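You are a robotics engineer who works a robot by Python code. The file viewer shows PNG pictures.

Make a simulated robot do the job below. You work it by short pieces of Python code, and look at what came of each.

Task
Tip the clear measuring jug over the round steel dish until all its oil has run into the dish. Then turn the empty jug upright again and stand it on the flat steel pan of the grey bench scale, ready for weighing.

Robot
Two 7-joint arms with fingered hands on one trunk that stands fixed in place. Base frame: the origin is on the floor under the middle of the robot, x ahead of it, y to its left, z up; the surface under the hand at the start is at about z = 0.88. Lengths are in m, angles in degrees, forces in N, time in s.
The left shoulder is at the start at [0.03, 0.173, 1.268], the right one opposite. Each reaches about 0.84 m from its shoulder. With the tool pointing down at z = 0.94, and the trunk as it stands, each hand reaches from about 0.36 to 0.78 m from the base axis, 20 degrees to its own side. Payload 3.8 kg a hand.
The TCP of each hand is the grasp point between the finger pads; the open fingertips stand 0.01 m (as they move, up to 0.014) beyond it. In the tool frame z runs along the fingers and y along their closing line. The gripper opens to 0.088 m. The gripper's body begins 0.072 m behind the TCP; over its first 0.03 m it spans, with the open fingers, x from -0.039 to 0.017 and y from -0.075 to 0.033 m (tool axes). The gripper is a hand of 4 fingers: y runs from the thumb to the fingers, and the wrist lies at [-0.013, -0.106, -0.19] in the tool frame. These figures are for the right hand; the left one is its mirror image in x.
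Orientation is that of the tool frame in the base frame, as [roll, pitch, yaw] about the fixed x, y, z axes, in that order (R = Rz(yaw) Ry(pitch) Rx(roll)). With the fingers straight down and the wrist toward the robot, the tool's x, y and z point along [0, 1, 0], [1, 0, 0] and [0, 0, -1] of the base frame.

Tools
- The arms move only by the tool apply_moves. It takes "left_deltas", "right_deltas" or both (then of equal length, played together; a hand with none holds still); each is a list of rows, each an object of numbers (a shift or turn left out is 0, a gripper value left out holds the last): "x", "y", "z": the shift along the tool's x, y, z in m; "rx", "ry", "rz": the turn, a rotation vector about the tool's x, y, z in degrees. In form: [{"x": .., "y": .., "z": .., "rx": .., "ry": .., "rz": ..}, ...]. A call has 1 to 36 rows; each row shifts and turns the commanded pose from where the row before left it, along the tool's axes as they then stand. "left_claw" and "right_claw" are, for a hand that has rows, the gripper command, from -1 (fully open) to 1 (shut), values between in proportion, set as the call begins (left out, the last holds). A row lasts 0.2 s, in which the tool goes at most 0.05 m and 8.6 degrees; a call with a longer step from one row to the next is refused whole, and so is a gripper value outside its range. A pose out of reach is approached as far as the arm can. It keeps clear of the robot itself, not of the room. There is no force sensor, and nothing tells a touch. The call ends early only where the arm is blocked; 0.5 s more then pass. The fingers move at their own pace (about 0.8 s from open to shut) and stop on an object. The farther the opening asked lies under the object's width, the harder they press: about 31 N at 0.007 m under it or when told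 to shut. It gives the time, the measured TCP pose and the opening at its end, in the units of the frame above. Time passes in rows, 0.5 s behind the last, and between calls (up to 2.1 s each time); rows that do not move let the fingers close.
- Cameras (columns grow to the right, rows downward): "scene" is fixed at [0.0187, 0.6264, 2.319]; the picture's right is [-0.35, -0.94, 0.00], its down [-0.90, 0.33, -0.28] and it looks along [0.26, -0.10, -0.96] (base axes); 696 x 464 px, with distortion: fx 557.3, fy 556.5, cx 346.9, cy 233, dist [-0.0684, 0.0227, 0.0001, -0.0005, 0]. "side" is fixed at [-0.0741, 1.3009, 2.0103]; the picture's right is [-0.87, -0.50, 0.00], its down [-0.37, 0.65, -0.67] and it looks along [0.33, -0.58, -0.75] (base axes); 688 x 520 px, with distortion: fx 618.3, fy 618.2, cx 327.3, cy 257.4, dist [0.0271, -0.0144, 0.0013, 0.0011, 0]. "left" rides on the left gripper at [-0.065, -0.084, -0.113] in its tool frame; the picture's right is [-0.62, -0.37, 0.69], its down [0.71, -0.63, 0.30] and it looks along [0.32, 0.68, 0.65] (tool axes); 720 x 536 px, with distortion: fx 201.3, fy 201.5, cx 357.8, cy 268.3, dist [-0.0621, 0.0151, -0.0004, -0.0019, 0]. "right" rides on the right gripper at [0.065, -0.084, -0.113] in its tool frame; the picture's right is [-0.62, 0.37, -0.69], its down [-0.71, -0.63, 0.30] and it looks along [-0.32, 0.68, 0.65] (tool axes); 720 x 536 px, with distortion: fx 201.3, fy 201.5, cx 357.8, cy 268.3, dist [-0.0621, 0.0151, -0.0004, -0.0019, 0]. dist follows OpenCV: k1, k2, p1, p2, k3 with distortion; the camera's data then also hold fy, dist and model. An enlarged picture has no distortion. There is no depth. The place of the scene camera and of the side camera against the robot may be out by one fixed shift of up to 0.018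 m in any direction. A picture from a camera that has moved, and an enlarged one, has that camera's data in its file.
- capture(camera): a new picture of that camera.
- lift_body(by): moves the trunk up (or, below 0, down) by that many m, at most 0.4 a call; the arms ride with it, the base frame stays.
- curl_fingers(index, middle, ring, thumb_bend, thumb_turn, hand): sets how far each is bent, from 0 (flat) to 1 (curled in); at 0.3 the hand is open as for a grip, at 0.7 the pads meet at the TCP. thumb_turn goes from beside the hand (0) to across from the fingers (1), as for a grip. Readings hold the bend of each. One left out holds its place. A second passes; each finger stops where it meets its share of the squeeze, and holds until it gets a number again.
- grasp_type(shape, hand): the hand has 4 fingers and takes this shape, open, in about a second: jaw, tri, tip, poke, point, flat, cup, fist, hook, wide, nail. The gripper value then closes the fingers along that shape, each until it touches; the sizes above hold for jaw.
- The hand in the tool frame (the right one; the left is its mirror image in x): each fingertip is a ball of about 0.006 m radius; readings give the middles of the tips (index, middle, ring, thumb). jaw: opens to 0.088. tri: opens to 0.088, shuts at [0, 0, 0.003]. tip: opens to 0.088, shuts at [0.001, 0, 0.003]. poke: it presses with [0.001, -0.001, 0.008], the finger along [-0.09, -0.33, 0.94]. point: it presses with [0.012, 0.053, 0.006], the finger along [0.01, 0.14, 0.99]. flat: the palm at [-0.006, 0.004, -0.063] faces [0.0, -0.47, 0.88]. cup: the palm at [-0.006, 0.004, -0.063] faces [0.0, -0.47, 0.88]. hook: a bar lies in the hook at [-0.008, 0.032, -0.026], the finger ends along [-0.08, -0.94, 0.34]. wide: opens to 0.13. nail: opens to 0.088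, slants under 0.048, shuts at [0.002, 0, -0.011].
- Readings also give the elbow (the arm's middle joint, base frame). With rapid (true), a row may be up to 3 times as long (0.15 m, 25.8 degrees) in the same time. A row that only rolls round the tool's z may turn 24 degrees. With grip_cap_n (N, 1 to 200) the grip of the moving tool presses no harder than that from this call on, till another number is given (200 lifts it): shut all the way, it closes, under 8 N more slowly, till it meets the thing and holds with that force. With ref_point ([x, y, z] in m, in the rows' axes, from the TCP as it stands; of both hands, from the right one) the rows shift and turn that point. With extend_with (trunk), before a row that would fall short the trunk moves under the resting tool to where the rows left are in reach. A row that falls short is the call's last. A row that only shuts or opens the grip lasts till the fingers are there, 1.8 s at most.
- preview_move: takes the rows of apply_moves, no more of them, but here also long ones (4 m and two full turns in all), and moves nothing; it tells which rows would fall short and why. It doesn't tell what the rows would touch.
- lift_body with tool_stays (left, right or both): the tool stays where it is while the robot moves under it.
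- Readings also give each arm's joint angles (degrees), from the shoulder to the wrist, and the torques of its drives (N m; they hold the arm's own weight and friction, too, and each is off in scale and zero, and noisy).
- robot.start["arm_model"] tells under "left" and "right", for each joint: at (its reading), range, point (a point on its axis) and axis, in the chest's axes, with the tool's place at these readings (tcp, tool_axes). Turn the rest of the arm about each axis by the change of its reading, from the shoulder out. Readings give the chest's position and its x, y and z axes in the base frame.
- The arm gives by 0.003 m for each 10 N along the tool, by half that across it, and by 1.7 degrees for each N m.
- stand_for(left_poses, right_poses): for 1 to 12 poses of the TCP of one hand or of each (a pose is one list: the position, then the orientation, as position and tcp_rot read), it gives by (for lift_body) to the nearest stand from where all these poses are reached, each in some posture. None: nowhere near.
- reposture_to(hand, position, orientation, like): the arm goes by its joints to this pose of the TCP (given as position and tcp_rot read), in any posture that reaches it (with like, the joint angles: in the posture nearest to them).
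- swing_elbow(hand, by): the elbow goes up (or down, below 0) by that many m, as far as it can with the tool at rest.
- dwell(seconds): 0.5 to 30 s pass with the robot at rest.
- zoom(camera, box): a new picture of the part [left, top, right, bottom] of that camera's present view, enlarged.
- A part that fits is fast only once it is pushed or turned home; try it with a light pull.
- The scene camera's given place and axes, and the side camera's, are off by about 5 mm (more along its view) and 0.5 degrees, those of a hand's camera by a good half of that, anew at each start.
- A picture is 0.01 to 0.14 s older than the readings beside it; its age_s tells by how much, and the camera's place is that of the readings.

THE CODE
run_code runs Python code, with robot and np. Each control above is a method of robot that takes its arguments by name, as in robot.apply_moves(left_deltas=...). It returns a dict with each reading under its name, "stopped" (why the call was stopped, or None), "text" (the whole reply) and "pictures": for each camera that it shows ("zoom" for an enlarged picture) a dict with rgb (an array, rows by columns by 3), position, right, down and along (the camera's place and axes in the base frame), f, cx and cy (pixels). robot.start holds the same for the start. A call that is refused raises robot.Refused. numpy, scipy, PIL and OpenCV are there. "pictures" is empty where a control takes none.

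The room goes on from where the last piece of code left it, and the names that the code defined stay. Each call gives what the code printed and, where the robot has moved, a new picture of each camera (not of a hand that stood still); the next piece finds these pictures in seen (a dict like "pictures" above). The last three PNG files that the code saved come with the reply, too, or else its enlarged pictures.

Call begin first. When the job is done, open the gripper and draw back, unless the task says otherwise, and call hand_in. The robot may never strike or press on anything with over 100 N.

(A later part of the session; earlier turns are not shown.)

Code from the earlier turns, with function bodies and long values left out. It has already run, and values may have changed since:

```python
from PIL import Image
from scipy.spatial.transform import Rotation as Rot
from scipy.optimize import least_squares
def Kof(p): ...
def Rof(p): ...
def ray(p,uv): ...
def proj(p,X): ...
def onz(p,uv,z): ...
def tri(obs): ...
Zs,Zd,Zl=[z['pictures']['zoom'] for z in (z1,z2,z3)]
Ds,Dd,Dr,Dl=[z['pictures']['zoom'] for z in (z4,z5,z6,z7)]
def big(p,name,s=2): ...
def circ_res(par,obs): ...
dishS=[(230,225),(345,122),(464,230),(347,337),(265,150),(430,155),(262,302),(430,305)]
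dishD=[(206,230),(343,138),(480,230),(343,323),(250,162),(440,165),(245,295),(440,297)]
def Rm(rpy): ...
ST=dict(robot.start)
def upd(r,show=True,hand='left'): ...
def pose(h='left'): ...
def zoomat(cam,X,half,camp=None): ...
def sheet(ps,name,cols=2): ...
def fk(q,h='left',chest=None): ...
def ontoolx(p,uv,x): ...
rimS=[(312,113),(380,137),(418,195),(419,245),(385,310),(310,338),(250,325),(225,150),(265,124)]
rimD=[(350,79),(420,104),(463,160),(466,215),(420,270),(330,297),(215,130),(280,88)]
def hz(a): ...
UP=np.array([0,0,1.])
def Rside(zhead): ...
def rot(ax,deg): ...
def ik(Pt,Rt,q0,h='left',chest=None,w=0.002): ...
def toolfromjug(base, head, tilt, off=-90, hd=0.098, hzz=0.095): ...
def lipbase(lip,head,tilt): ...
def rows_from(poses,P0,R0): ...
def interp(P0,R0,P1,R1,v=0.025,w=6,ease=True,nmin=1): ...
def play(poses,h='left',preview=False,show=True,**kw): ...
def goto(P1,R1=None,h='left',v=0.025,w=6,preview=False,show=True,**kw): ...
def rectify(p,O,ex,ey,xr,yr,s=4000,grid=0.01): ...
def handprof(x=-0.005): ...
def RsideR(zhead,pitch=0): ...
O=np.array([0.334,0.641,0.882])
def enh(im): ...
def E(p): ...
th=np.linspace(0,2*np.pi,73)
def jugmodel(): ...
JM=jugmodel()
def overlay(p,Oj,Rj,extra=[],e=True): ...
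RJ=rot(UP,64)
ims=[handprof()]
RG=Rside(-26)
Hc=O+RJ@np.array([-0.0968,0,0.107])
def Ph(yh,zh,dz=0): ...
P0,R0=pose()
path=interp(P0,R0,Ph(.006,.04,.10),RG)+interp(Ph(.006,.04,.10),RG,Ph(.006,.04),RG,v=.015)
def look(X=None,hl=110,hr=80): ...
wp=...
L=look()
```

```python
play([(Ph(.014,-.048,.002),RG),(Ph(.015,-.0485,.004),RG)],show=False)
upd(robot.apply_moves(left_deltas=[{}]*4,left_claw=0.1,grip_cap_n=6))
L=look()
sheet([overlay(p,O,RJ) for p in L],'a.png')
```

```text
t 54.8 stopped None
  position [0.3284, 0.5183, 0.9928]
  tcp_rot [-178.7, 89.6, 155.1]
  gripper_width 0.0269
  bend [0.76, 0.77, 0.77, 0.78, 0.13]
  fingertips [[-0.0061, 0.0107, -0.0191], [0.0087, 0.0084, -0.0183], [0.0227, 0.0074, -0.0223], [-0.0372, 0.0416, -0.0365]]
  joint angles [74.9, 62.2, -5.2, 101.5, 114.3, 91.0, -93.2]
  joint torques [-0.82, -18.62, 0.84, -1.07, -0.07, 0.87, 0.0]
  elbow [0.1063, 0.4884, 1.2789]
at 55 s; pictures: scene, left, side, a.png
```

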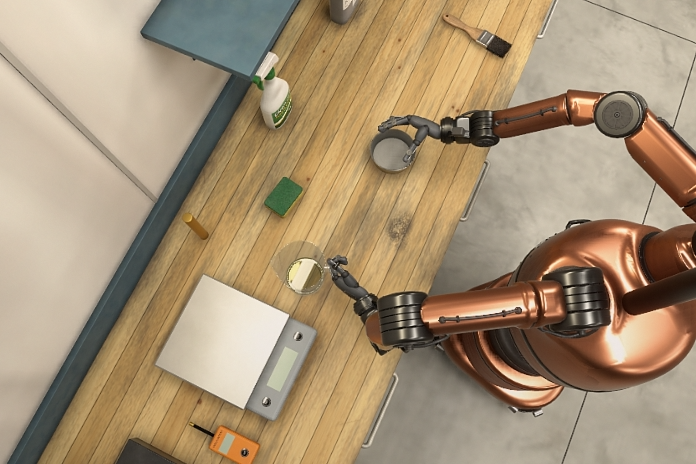

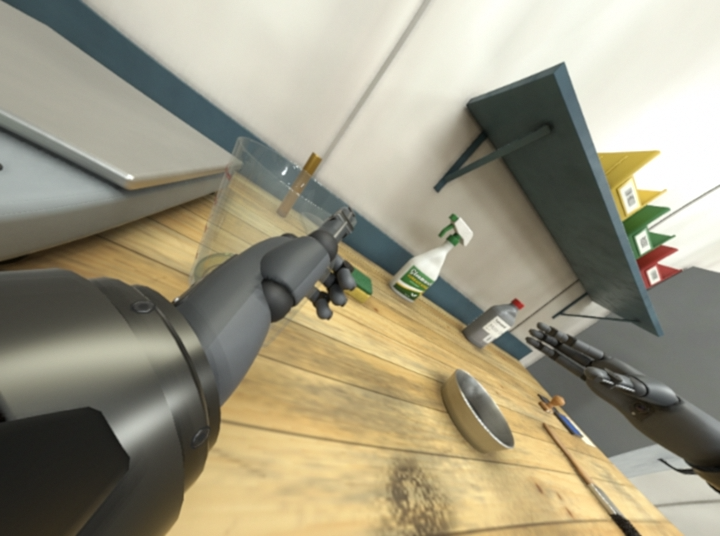

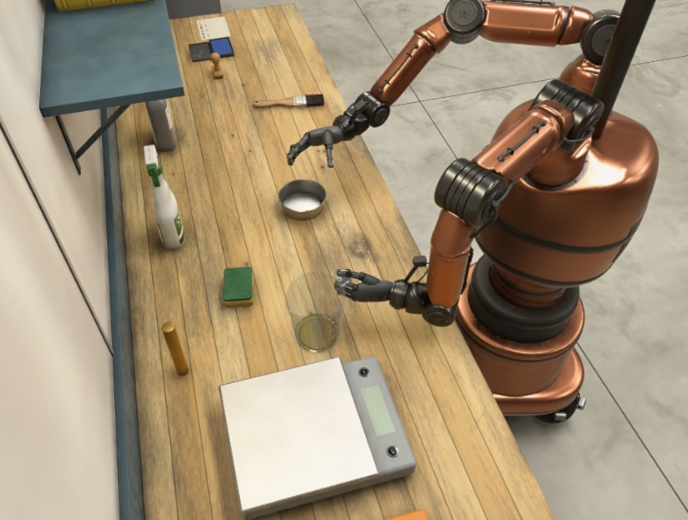

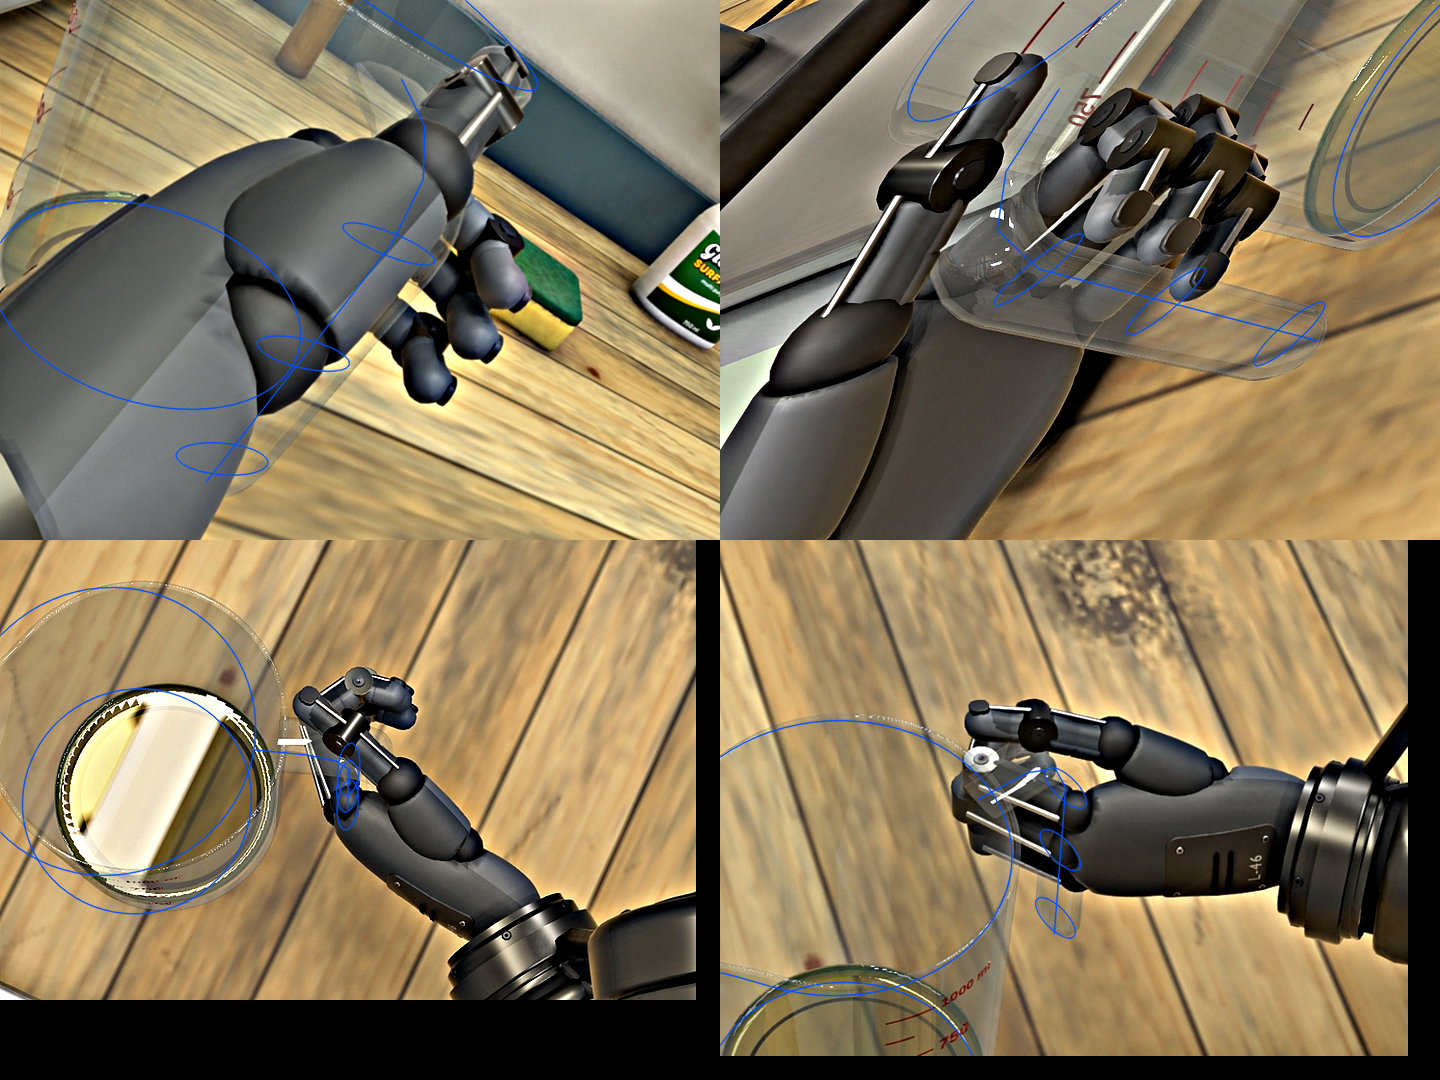

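```python
upd(robot.apply_moves(left_deltas=[{}]*5,left_claw=1,grip_cap_n=10))
upd(robot.apply_moves(left_deltas=[{}]*6,left_claw=1,grip_cap_n=200))
upd(robot.dwell(seconds=1.5))
L=look()
sheet([overlay(p,O,RJ) for p in L],'a.png')
```

```text
t 56.0 stopped None
  position [0.3284, 0.5183, 0.9929]
  tcp_rot [-178.7, 89.6, 155.1]
  gripper_width 0.0235
  bend [0.78, 0.78, 0.79, 0.79, 0.13]
  fingertips [[-0.0061, 0.0096, -0.0221], [0.0098, 0.0079, -0.0205], [0.0227, 0.005, -0.0243], [-0.0356, 0.0423, -0.0364]]
  joint angles [74.9, 62.2, -5.2, 101.5, 114.3, 91.0, -93.1]
  joint torques [-0.71, -18.88, 0.82, -0.88, -0.06, 0.85, -0.02]
  elbow [0.1063, 0.4884, 1.2789]
t 57.7 stopped None
  position [0.327, 0.5172, 0.9935]
  tcp_rot [-178.7, 89.6, 155.1]
  gripper_width 0.0143
  bend [0.85, 0.85, 0.85, 0.78, 0.13]
  fingertips [[-0.0061, 0.0041, -0.0313], [0.008, 0.0024, -0.0302], [0.0227, 0.0001, -0.0339], [-0.0356, 0.0423, -0.0364]]
  joint angles [74.9, 62.2, -5.2, 101.7, 114.3, 91.0, -93.2]
  joint torques [-0.86, -19.64, 1.24, -0.84, -0.07, 1.0, -0.07]
  elbow [0.1063, 0.4884, 1.2789]
t 59.2 stopped None
  position [0.3272, 0.5173, 0.9937]
  tcp_rot [-178.7, 89.6, 155.1]
  gripper_width 0.0047
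  bend [0.92, 0.92, 0.91, 0.82, 0.13]
  fingertips [[-0.0066, -0.0001, -0.0388], [0.0089, -0.0009, -0.0388], [0.0231, -0.001, -0.0417], [-0.034, 0.044, -0.0367]]
  joint angles [74.9, 62.1, -5.2, 101.7, 114.2, 91.0, -93.2]
  joint torques [-0.71, -18.68, 0.8, -1.04, -0.1, 0.95, -0.05]
  elbow [0.1063, 0.4884, 1.2789]
at 59 s; pictures: scene, left, side, a.png
```

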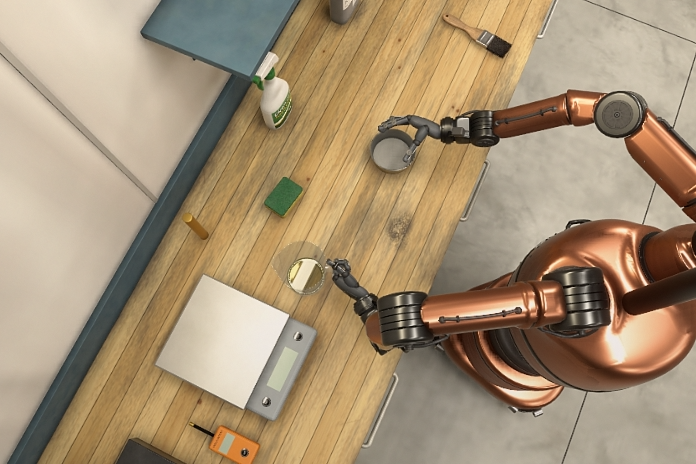

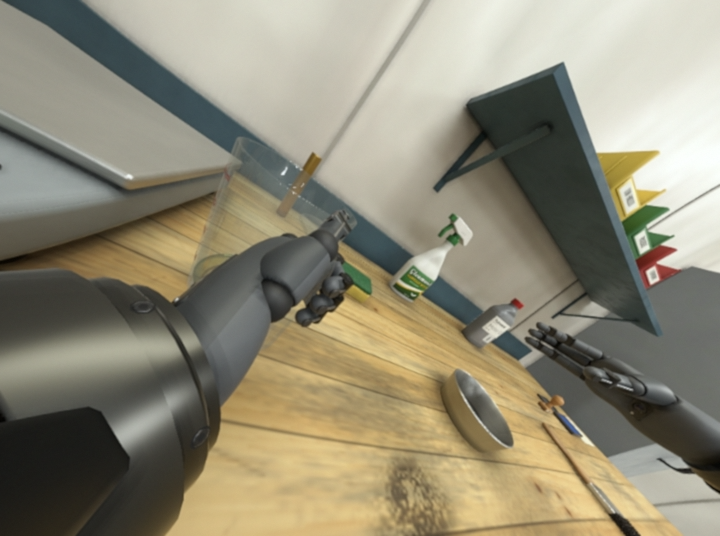

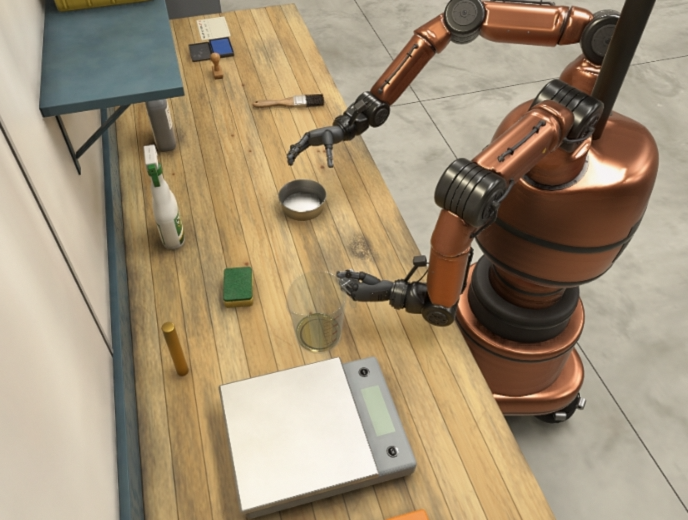

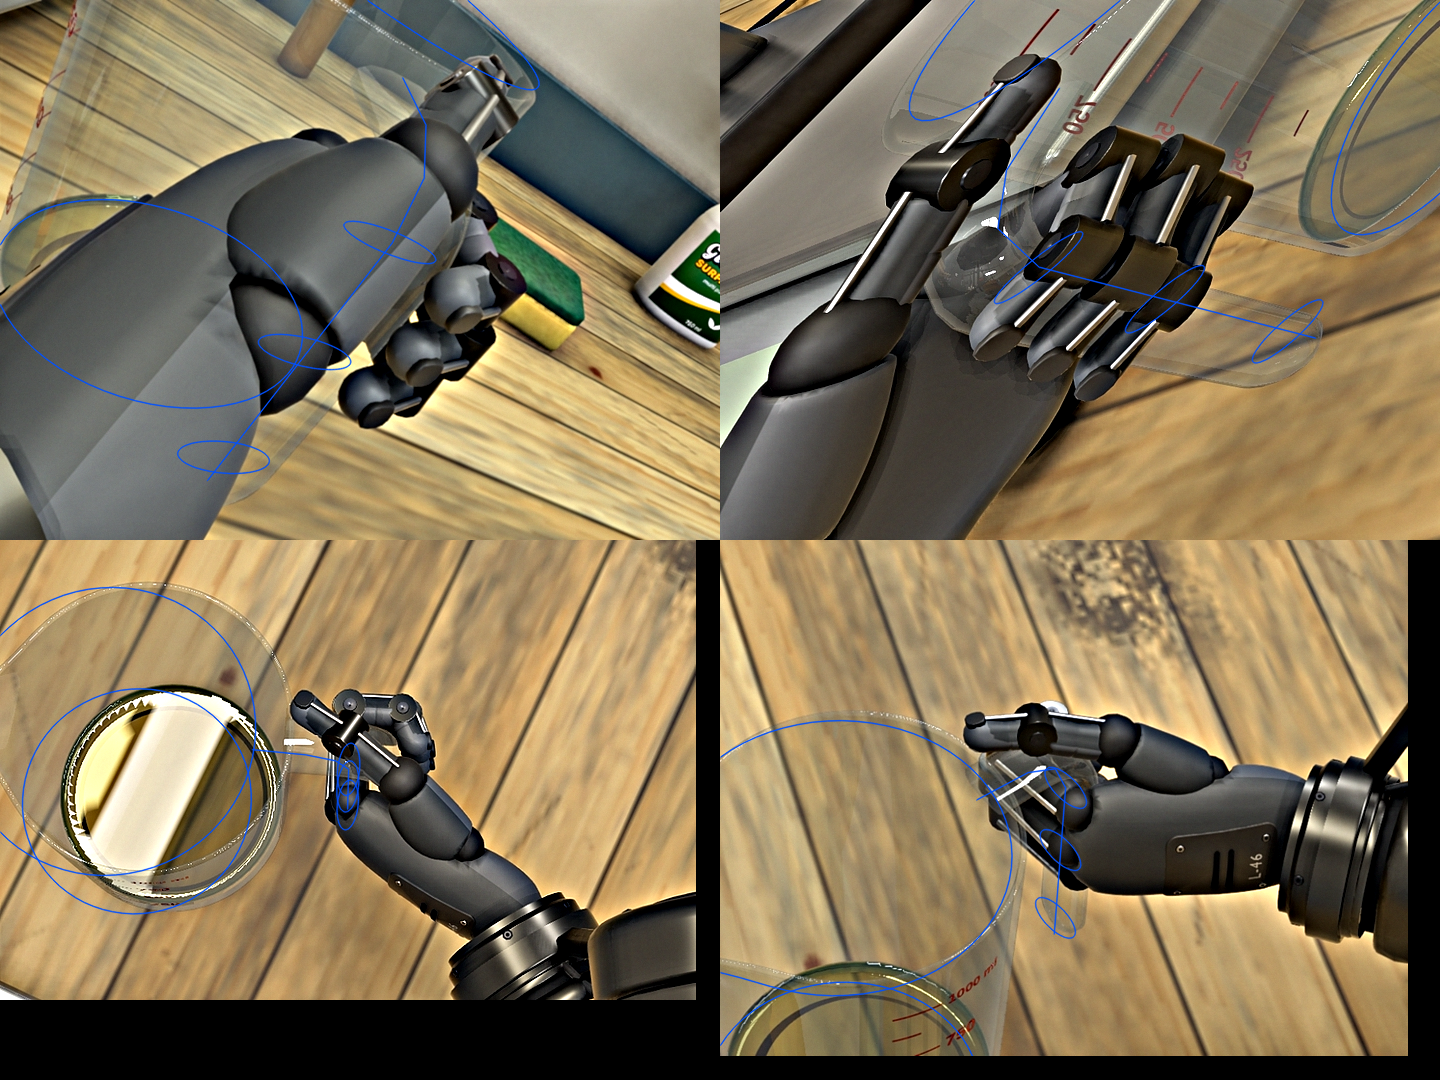

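```python
for i in range(4):
    upd(robot.dwell(seconds=1.5),False); print(ST['t'],ST['left_gripper_width'],ST['left_bend'],ST['left_fingertips'],ST['left_joint torques'])
L=look()
sheet([overlay(p,O,RJ) for p in L],'a.png')
```

```text
60.7 0.0002 [0.99, 1.0, 0.97, 0.78, 0.13] [[-0.0068, 0.0008, -0.0489], [0.0082, -0.0005, -0.0486], [0.023, -0.0014, -0.0493], [-0.0387, 0.0422, -0.0362]] [-0.87, -19.13, 1.18, -0.87, -0.07, 0.97, -0.05]
62.2 0.0002 [1.0, 1.0, 1.0, 0.78, 0.14] [[-0.0068, 0.0001, -0.0536], [0.0082, -0.0019, -0.0542], [0.0229, -0.0009, -0.0537], [-0.0385, 0.0418, -0.035]] [-0.98, -19.44, 0.97, -0.87, -0.13, 0.96, -0.08]
63.7 0.0002 [1.0, 1.0, 1.0, 0.77, 0.13] [[-0.0067, -0.0007, -0.0557], [0.008, -0.0018, -0.0571], [0.0235, -0.0035, -0.0568], [-0.0393, 0.0416, -0.0362]] [-0.76, -17.52, 0.97, -0.92, -0.25, 0.62, 0.04]
65.2 0.0002 [1.0, 1.0, 1.0, 0.76, 0.13] [[-0.0067, -0.0007, -0.0557], [0.008, -0.0018, -0.0571], [0.0229, -0.0028, -0.0577], [-0.0411, 0.0407, -0.0348]] [-0.8, -18.16, 0.76, -0.36, -0.28, 0.51, 0.12]
at 65 s; pictures: scene, left, side, a.png
```

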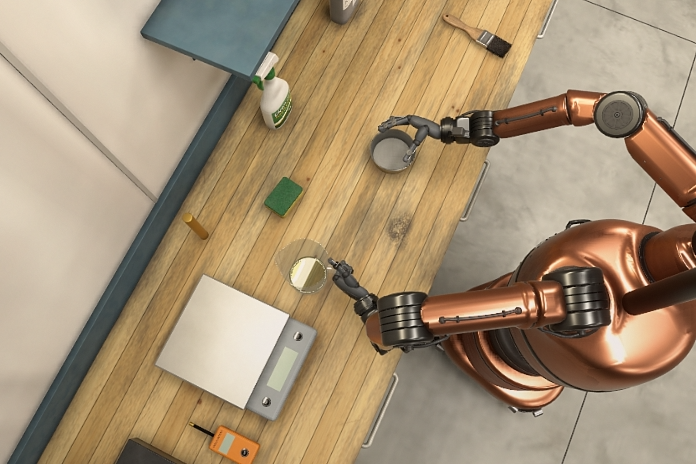

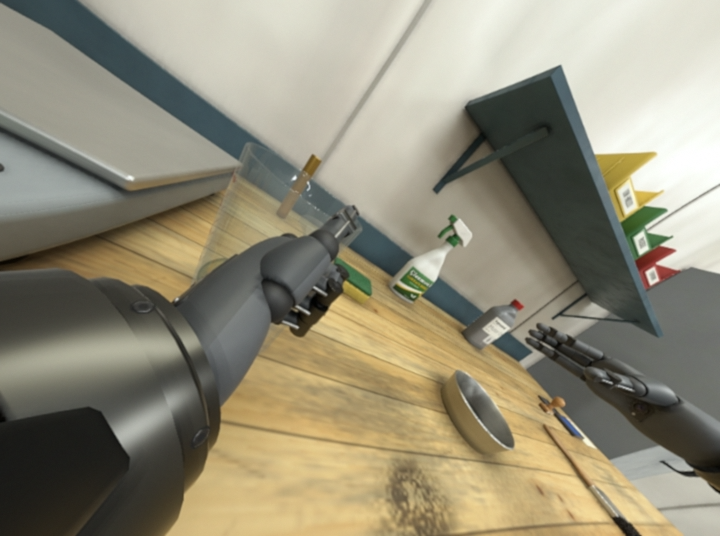

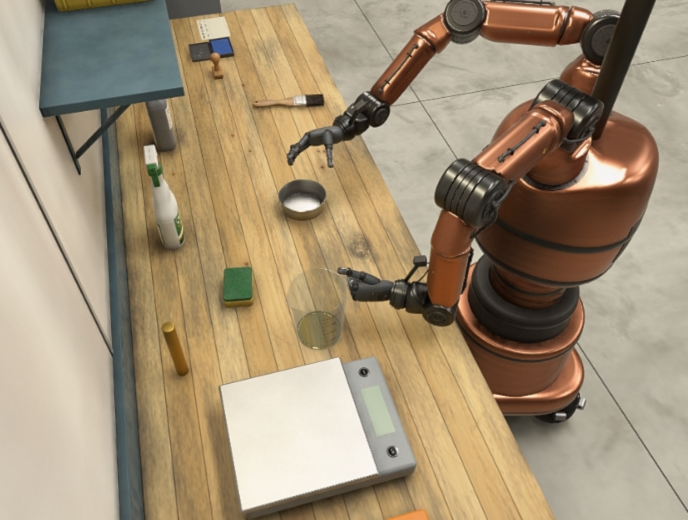

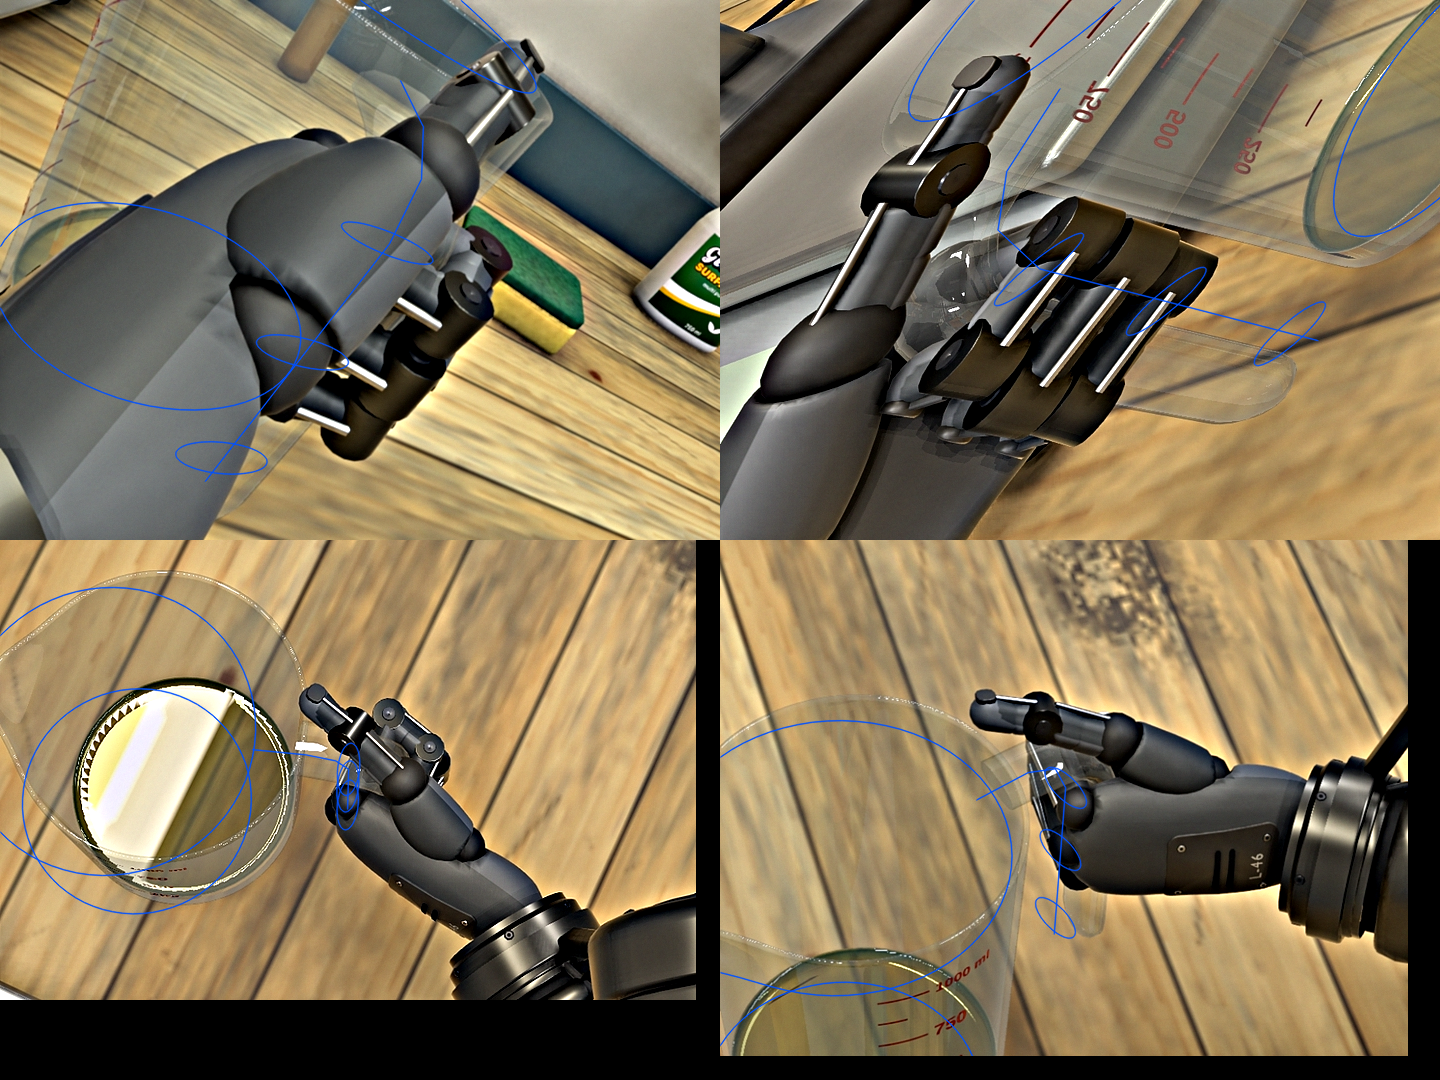

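```python
P,R=pose(); Pgrasp,Rgrasp=P.copy(),R.copy()
goto(P+UP*.03,R,v=.006)
upd(robot.dwell(seconds=1.0))
Xj=O+UP*.10+np.array([0,-.02,0])
L=[zoomat('left',Xj+UP*.03,150),zoomat('right',Xj,120),zoomat('scene',Xj,58),zoomat('side',Xj,70)]
sheet([enh(p['rgb']) for p in L],'a.png')
```

```text
t 67.1 stopped None
  position [0.3279, 0.5181, 1.0239]
  tcp_rot [-134.8, 89.9, -160.9]
  gripper_width 0.0002
  bend [1.0, 1.0, 1.0, 0.77, 0.13]
  fingertips [[-0.0067, -0.0007, -0.0557], [0.0078, -0.0024, -0.0579], [0.0235, -0.0042, -0.0611], [-0.037, 0.0427, -0.0365]]
  joint angles [74.5, 56.9, -5.1, 106.5, 114.3, 90.7, -92.7]
  joint torques [-0.82, -19.92, 1.36, -1.46, -0.07, 1.3, -0.13]
  elbow [0.106, 0.4864, 1.3111]
t 68.1 stopped None
  position [0.3278, 0.5181, 1.0237]
  tcp_rot [-134.8, 89.9, -160.9]
  gripper_width 0.0002
  bend [1.0, 1.0, 1.0, 0.8, 0.13]
  fingertips [[-0.0067, -0.0007, -0.0557], [0.0084, -0.0032, -0.0582], [0.0236, -0.004, -0.0624], [-0.0361, 0.0429, -0.0369]]
  joint angles [74.5, 56.9, -5.1, 106.5, 114.3, 90.7, -92.7]
  joint torques [-0.92, -20.19, 1.58, -1.32, -0.04, 1.25, -0.19]
  elbow [0.106, 0.4864, 1.3111]
at 68 s; pictures: scene, left, side, a.png
```

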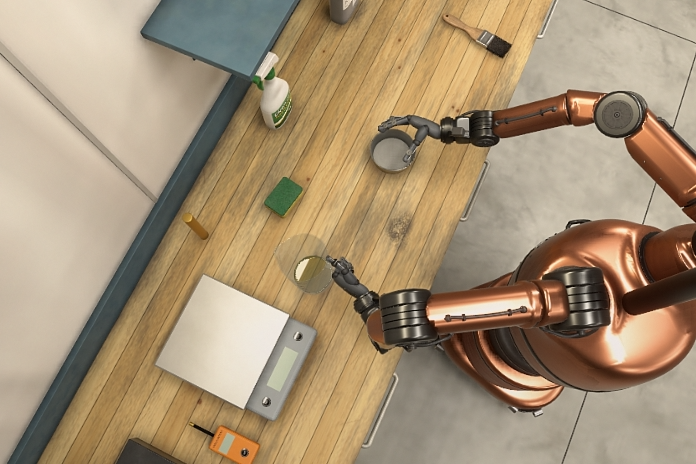

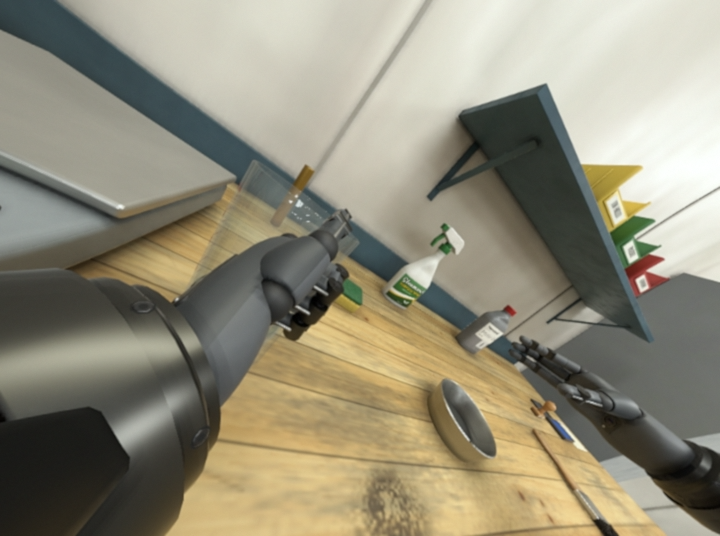

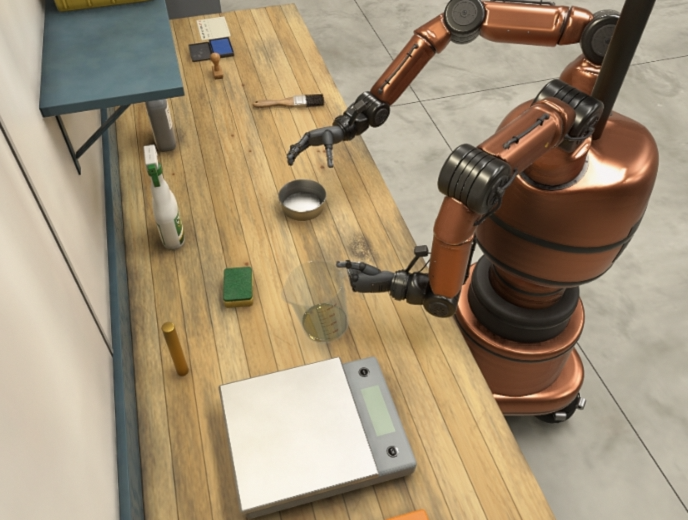

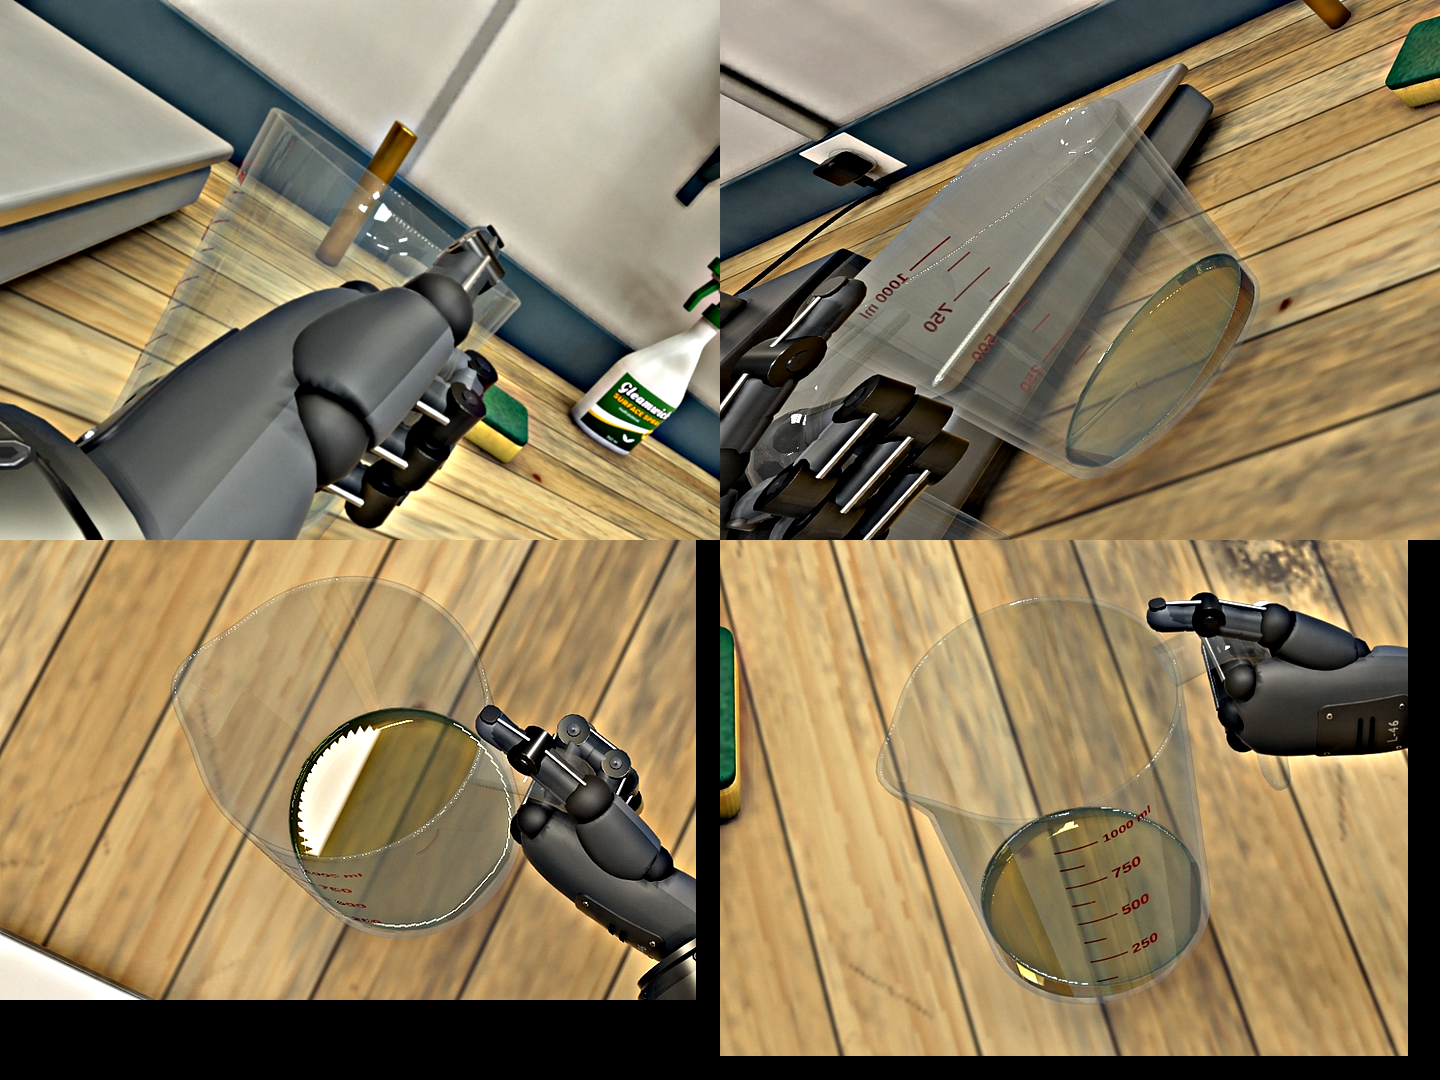

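```python
L0=L
for i in range(2):
    upd(robot.dwell(seconds=3),False); print(ST['t'],ST['left_bend'],ST['left_fingertips'],ST['left_joint torques'])
L=[zoomat('left',Xj+UP*.03,150),zoomat('right',Xj,120),zoomat('scene',Xj,58),zoomat('side',Xj,70)]
sheet([enh(p['rgb']) for p in L],'a.png')
sheet([np.clip(128+2*(a['rgb'].astype(int)-b['rgb']),0,255).astype('uint8') for a,b in zip(L,L0)],'b.png')
```

```text
71.1 [1.0, 1.0, 1.0, 0.81, 0.13] [[-0.0067, -0.0007, -0.0557], [0.0084, -0.0032, -0.0582], [0.0236, -0.004, -0.0624], [-0.0346, 0.0433, -0.0361]] [-0.69, -20.19, 1.25, -1.4, -0.07, 1.28, -0.12]
74.1 [1.0, 1.0, 1.0, 0.81, 0.13] [[-0.0067, -0.0007, -0.0557], [0.0084, -0.0032, -0.0582], [0.0236, -0.004, -0.0624], [-0.0346, 0.0433, -0.0361]] [-0.9, -20.2, 1.46, -1.2, -0.04, 1.26, -0.19]
at 74 s; pictures: scene, side, a.png, b.png
```

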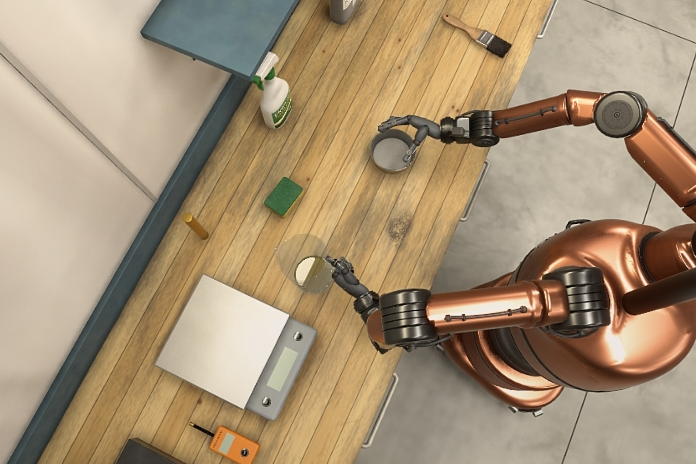

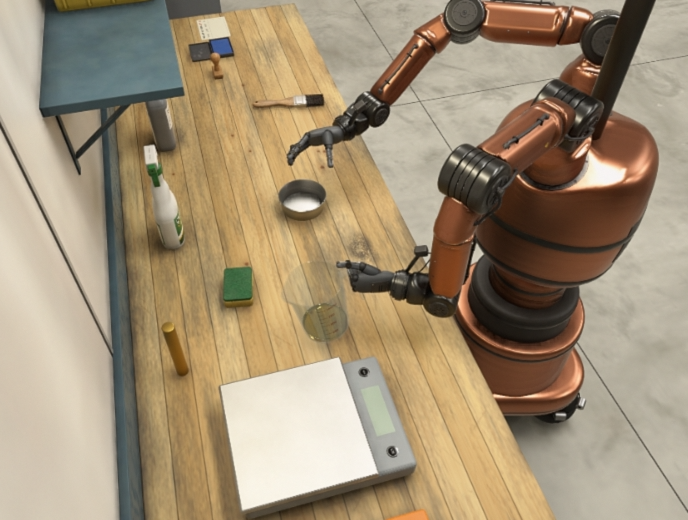

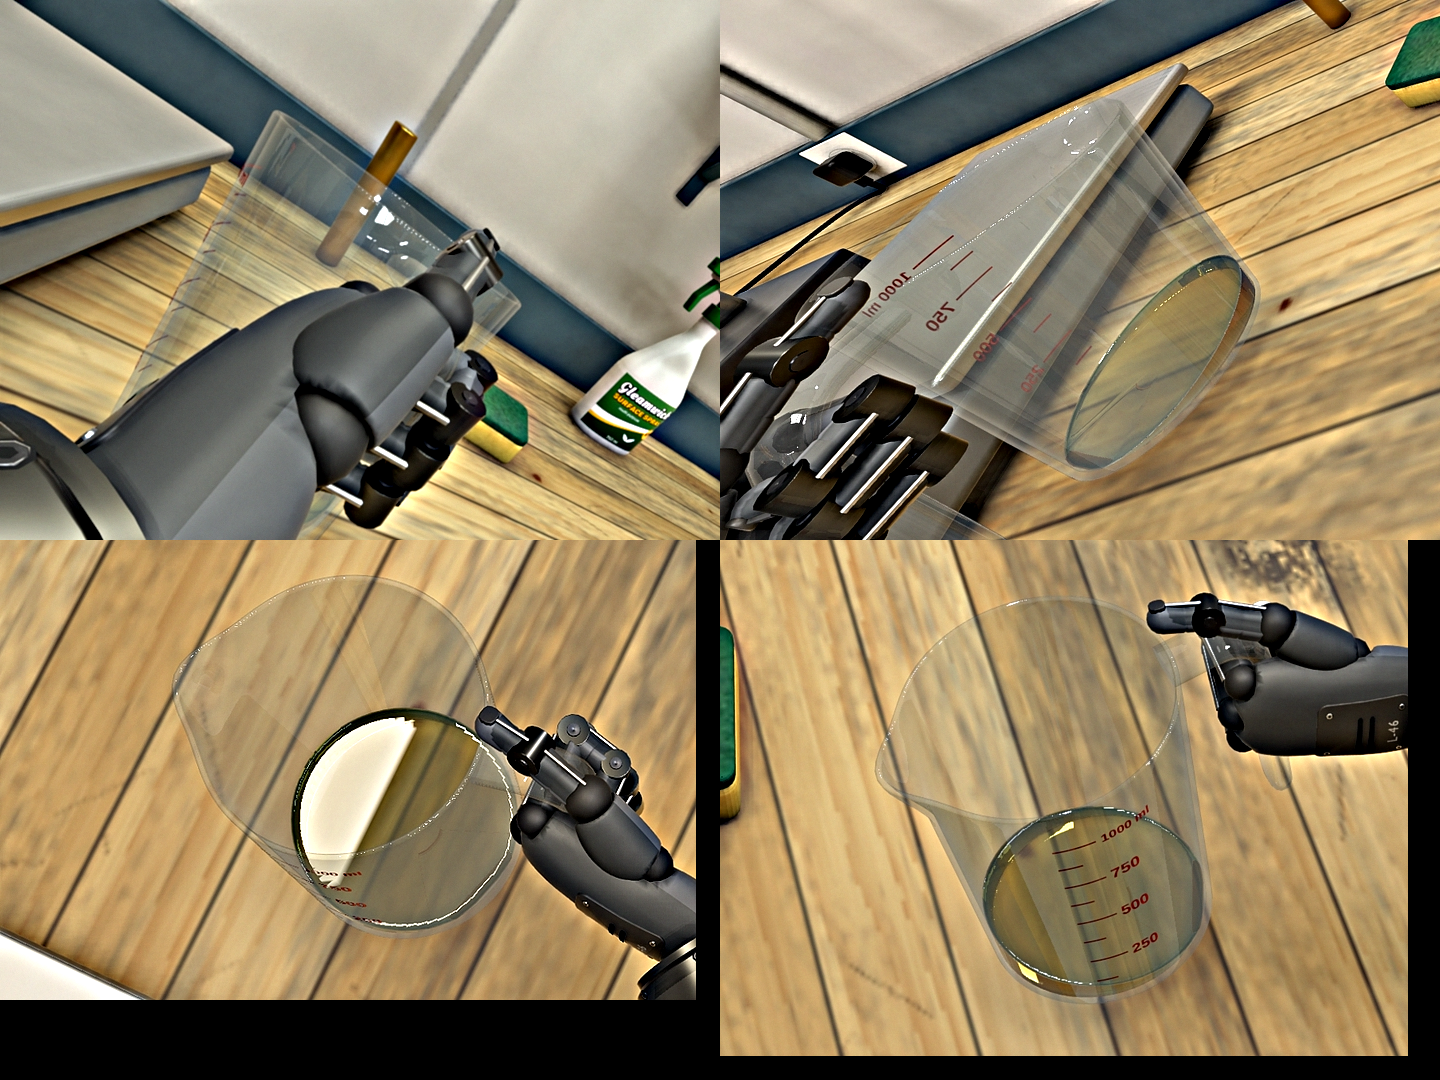

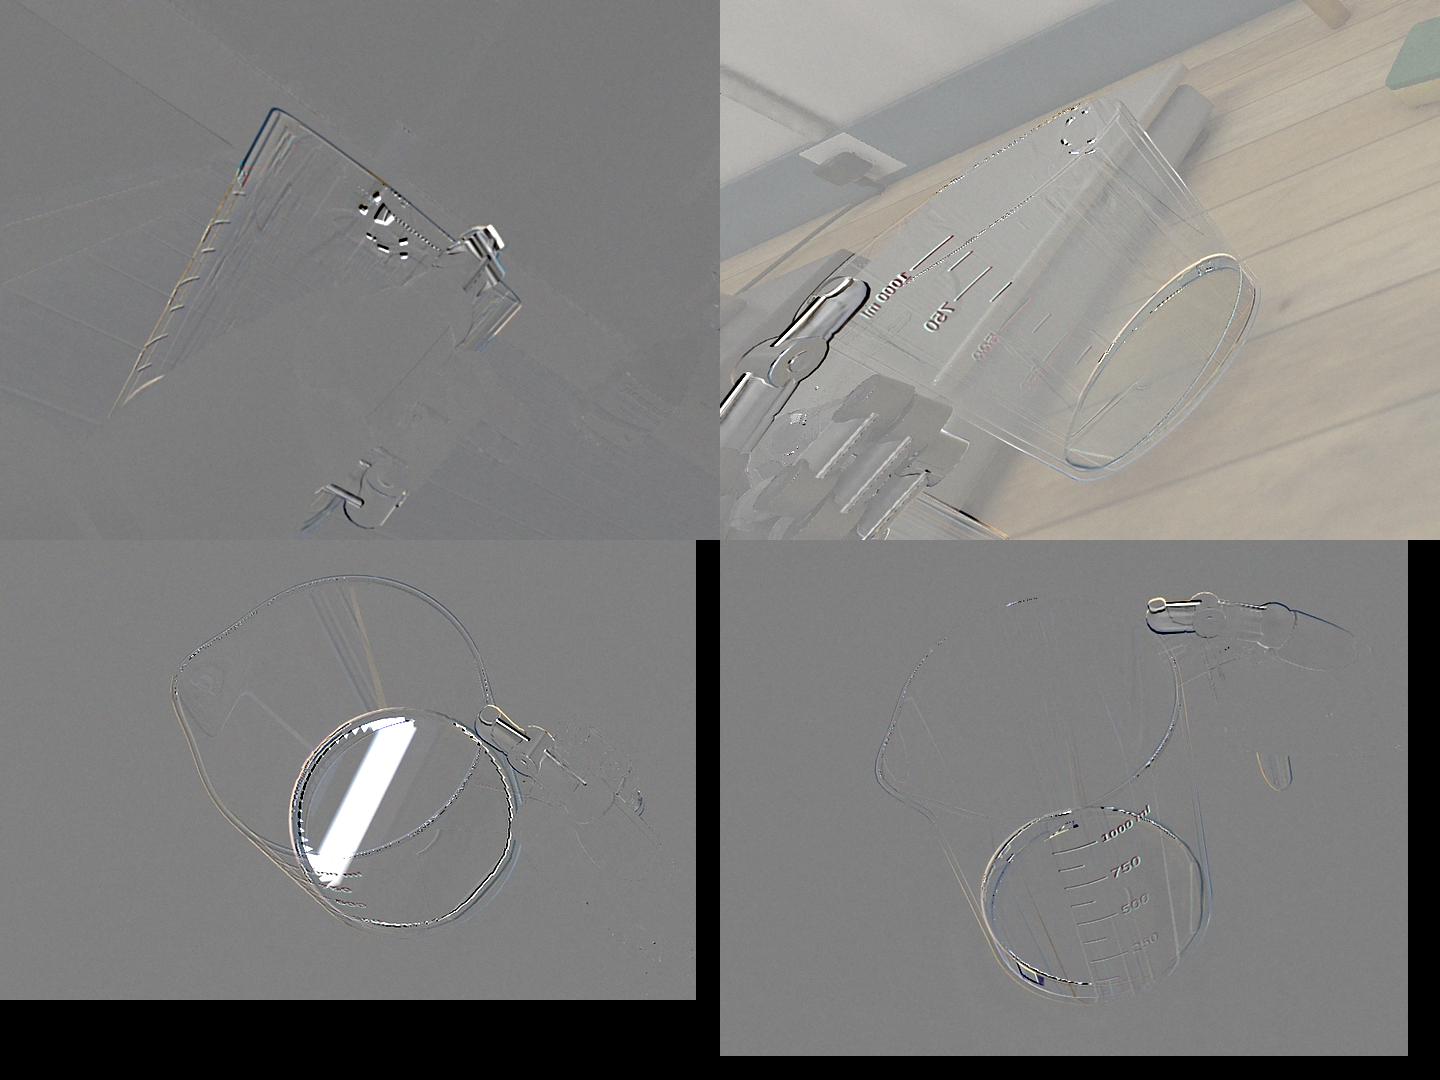

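```python
def corr(p,c):
    q=dict(p); Rc=Rot.from_rotvec(c[3:6]).as_matrix(); q['position']=p['position']+c[:3]
    for k in('right','down','along'): q[k]=Rc@p[k]
    return q
def curvedist(p,curve,pts):
    uv=proj(p,curve); a=uv[:-1];d=uv[1:]-a; out=[]
    sc=np.linalg.norm(curve.mean(0)-p['position'])/p['f']
    for x in pts:
        t=np.clip(((x-a)*d).sum(1)/(d*d).sum(1),0,1); e=x-(a+t[:,None]*d); n=np.linalg.norm(e,axis=1); i=n.argmin()
        out.append(n[i]*np.sign(d[i,0]*e[i,1]-d[i,1]*e[i,0])*sc)
    return out
def ptres(p,X,uv): return list((proj(p,X)[0]-uv)*np.linalg.norm(X-p['position'])/p['f'])
circ=lambda c,r: np.c_[c[0]+r*np.cos(th),c[1]+r*np.sin(th),c[2]+0*th]
Kn1=np.array([0.6062,0.145,0.881]);Kn2=np.array([0.3748,0.5955,0.882])
DC=np.array([0.5694,0.305,0.9232])
def camfit(Z,D,rim,dish,k1,k2,sp):
    def f(c):
        r=curvedist(corr(Z,c),O+JM[0]@RJ.T,np.array(rim))+curvedist(corr(D,c),circ(DC,.0617),np.array(dish))
        r+=ptres(corr(D,c),Kn1,k1)+ptres(corr(Z,c),Kn2,k2)
        return np.r_[np.array(r)/.001,c[:3]/.012,c[3:]/.009]
    s=least_squares(f,np.zeros(6)); print(s.x,np.abs(s.fun).max()); return s.x
CAL={'scene':camfit(Zs,Ds,rimS,dishS,(591,108),(383,188),None),'side':camfit(Zd,Dd,rimD,dishD,(456,68),(312,273),None)}
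def C4(L): return [L[0],L[1],corr(L[2],CAL['scene']),corr(L[3],CAL['side'])]
def fitjug(obs,O0,R0):
    def f(x):
        Oj=O0+x[:3];Rj=Rot.from_rotvec(x[3:]).as_matrix()@R0; r=[]
        for p,kind,pts in obs:
            if kind=='rim': r+=curvedist(p,Oj+JM[0]@Rj.T,np.array(pts,float))
            elif kind=='base': r+=curvedist(p,Oj+circ([0,0,.002],.0495)@Rj.T,np.array(pts,float))
            else: r+=ptres(p,Oj+Rj@np.array(kind),np.array(pts,float))
        return np.array(r)*1000
    s=least_squares(f,np.zeros(6),x_scale=[.01]*3+[.1]*3); print('rms mm',np.sqrt((s.fun**2).mean()),np.abs(s.fun).max())
    return O0+s.x[:3],Rot.from_rotvec(s.x[3:]).as_matrix()@R0
LC=C4(L)
o=lambda pts,dx,dy:[(a-dx,b-dy) for a,b in pts]
obs=[(LC[0],'rim',[(276,110),(330,143),(395,191),(521,300)]),
 (LC[1],'rim',o([(950,185),(1020,138),(1080,104),(1050,183),(985,232),(915,280)],720,0)),
 (LC[1],'base',o([(1260,305),(1230,365),(1160,448),(1100,480)],720,0)),
 (LC[2],'rim',o([(173,688),(190,657),(270,598),(345,575),(440,608),(485,672),(470,770),(420,830),(340,855),(250,838),(205,775)],0,540)),
 (LC[2],'base',o([(400,938),(470,915),(340,920)],0,540)),
 (LC[3],'rim',o([(875,765),(890,718),(925,655),(1020,599),(1100,605),(1178,680),(1160,750),(1100,800),(1000,818),(900,795)],720,540)),
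 (LC[3],'base',o([(1090,1005),(1030,990),(1170,980)],720,540))]
Oj,Rj=fitjug(obs,O+[0,-.03,.02],rot(UP,55)@rot([0,1,0],7))
def rep(Oj,Rj): print('base',Oj,'ZYX',Rot.from_matrix(Rj).as_euler('ZYX',degrees=True),'axis',Rj[:,2],'lip',Oj+Rj@[.0705,0,.146])
rep(Oj,Rj)
P,R=pose(); OJT=R.T@(Oj-P); RJT=R.T@Rj; print(OJT,RJT)
sheet([overlay(p,Oj,Rj) for p in LC],'a.png')
```

```text
[ 0.0099 -0.0112 -0.0177  0.0156  0.0037  0.0024] 1.7316058317580785
[ 0.0023 -0.0047  0.003   0.0064 -0.     -0.0038] 1.7157704821066937
rms mm 1.3431301560613247 3.5051853244277793
base [0.3199 0.6153 0.8994] ZYX [52.9468  9.5062  4.8457] axis [0.1666 0.0804 0.9827] lip [0.3861 0.6826 1.0312]
[ 0.1243  0.084  -0.0497] [[ 0.1637 -0.0824 -0.9831]
 [ 0.9685  0.2029  0.1443]
 [ 0.1876 -0.9757  0.113 ]]
at 74 s; pictures: a.png
```

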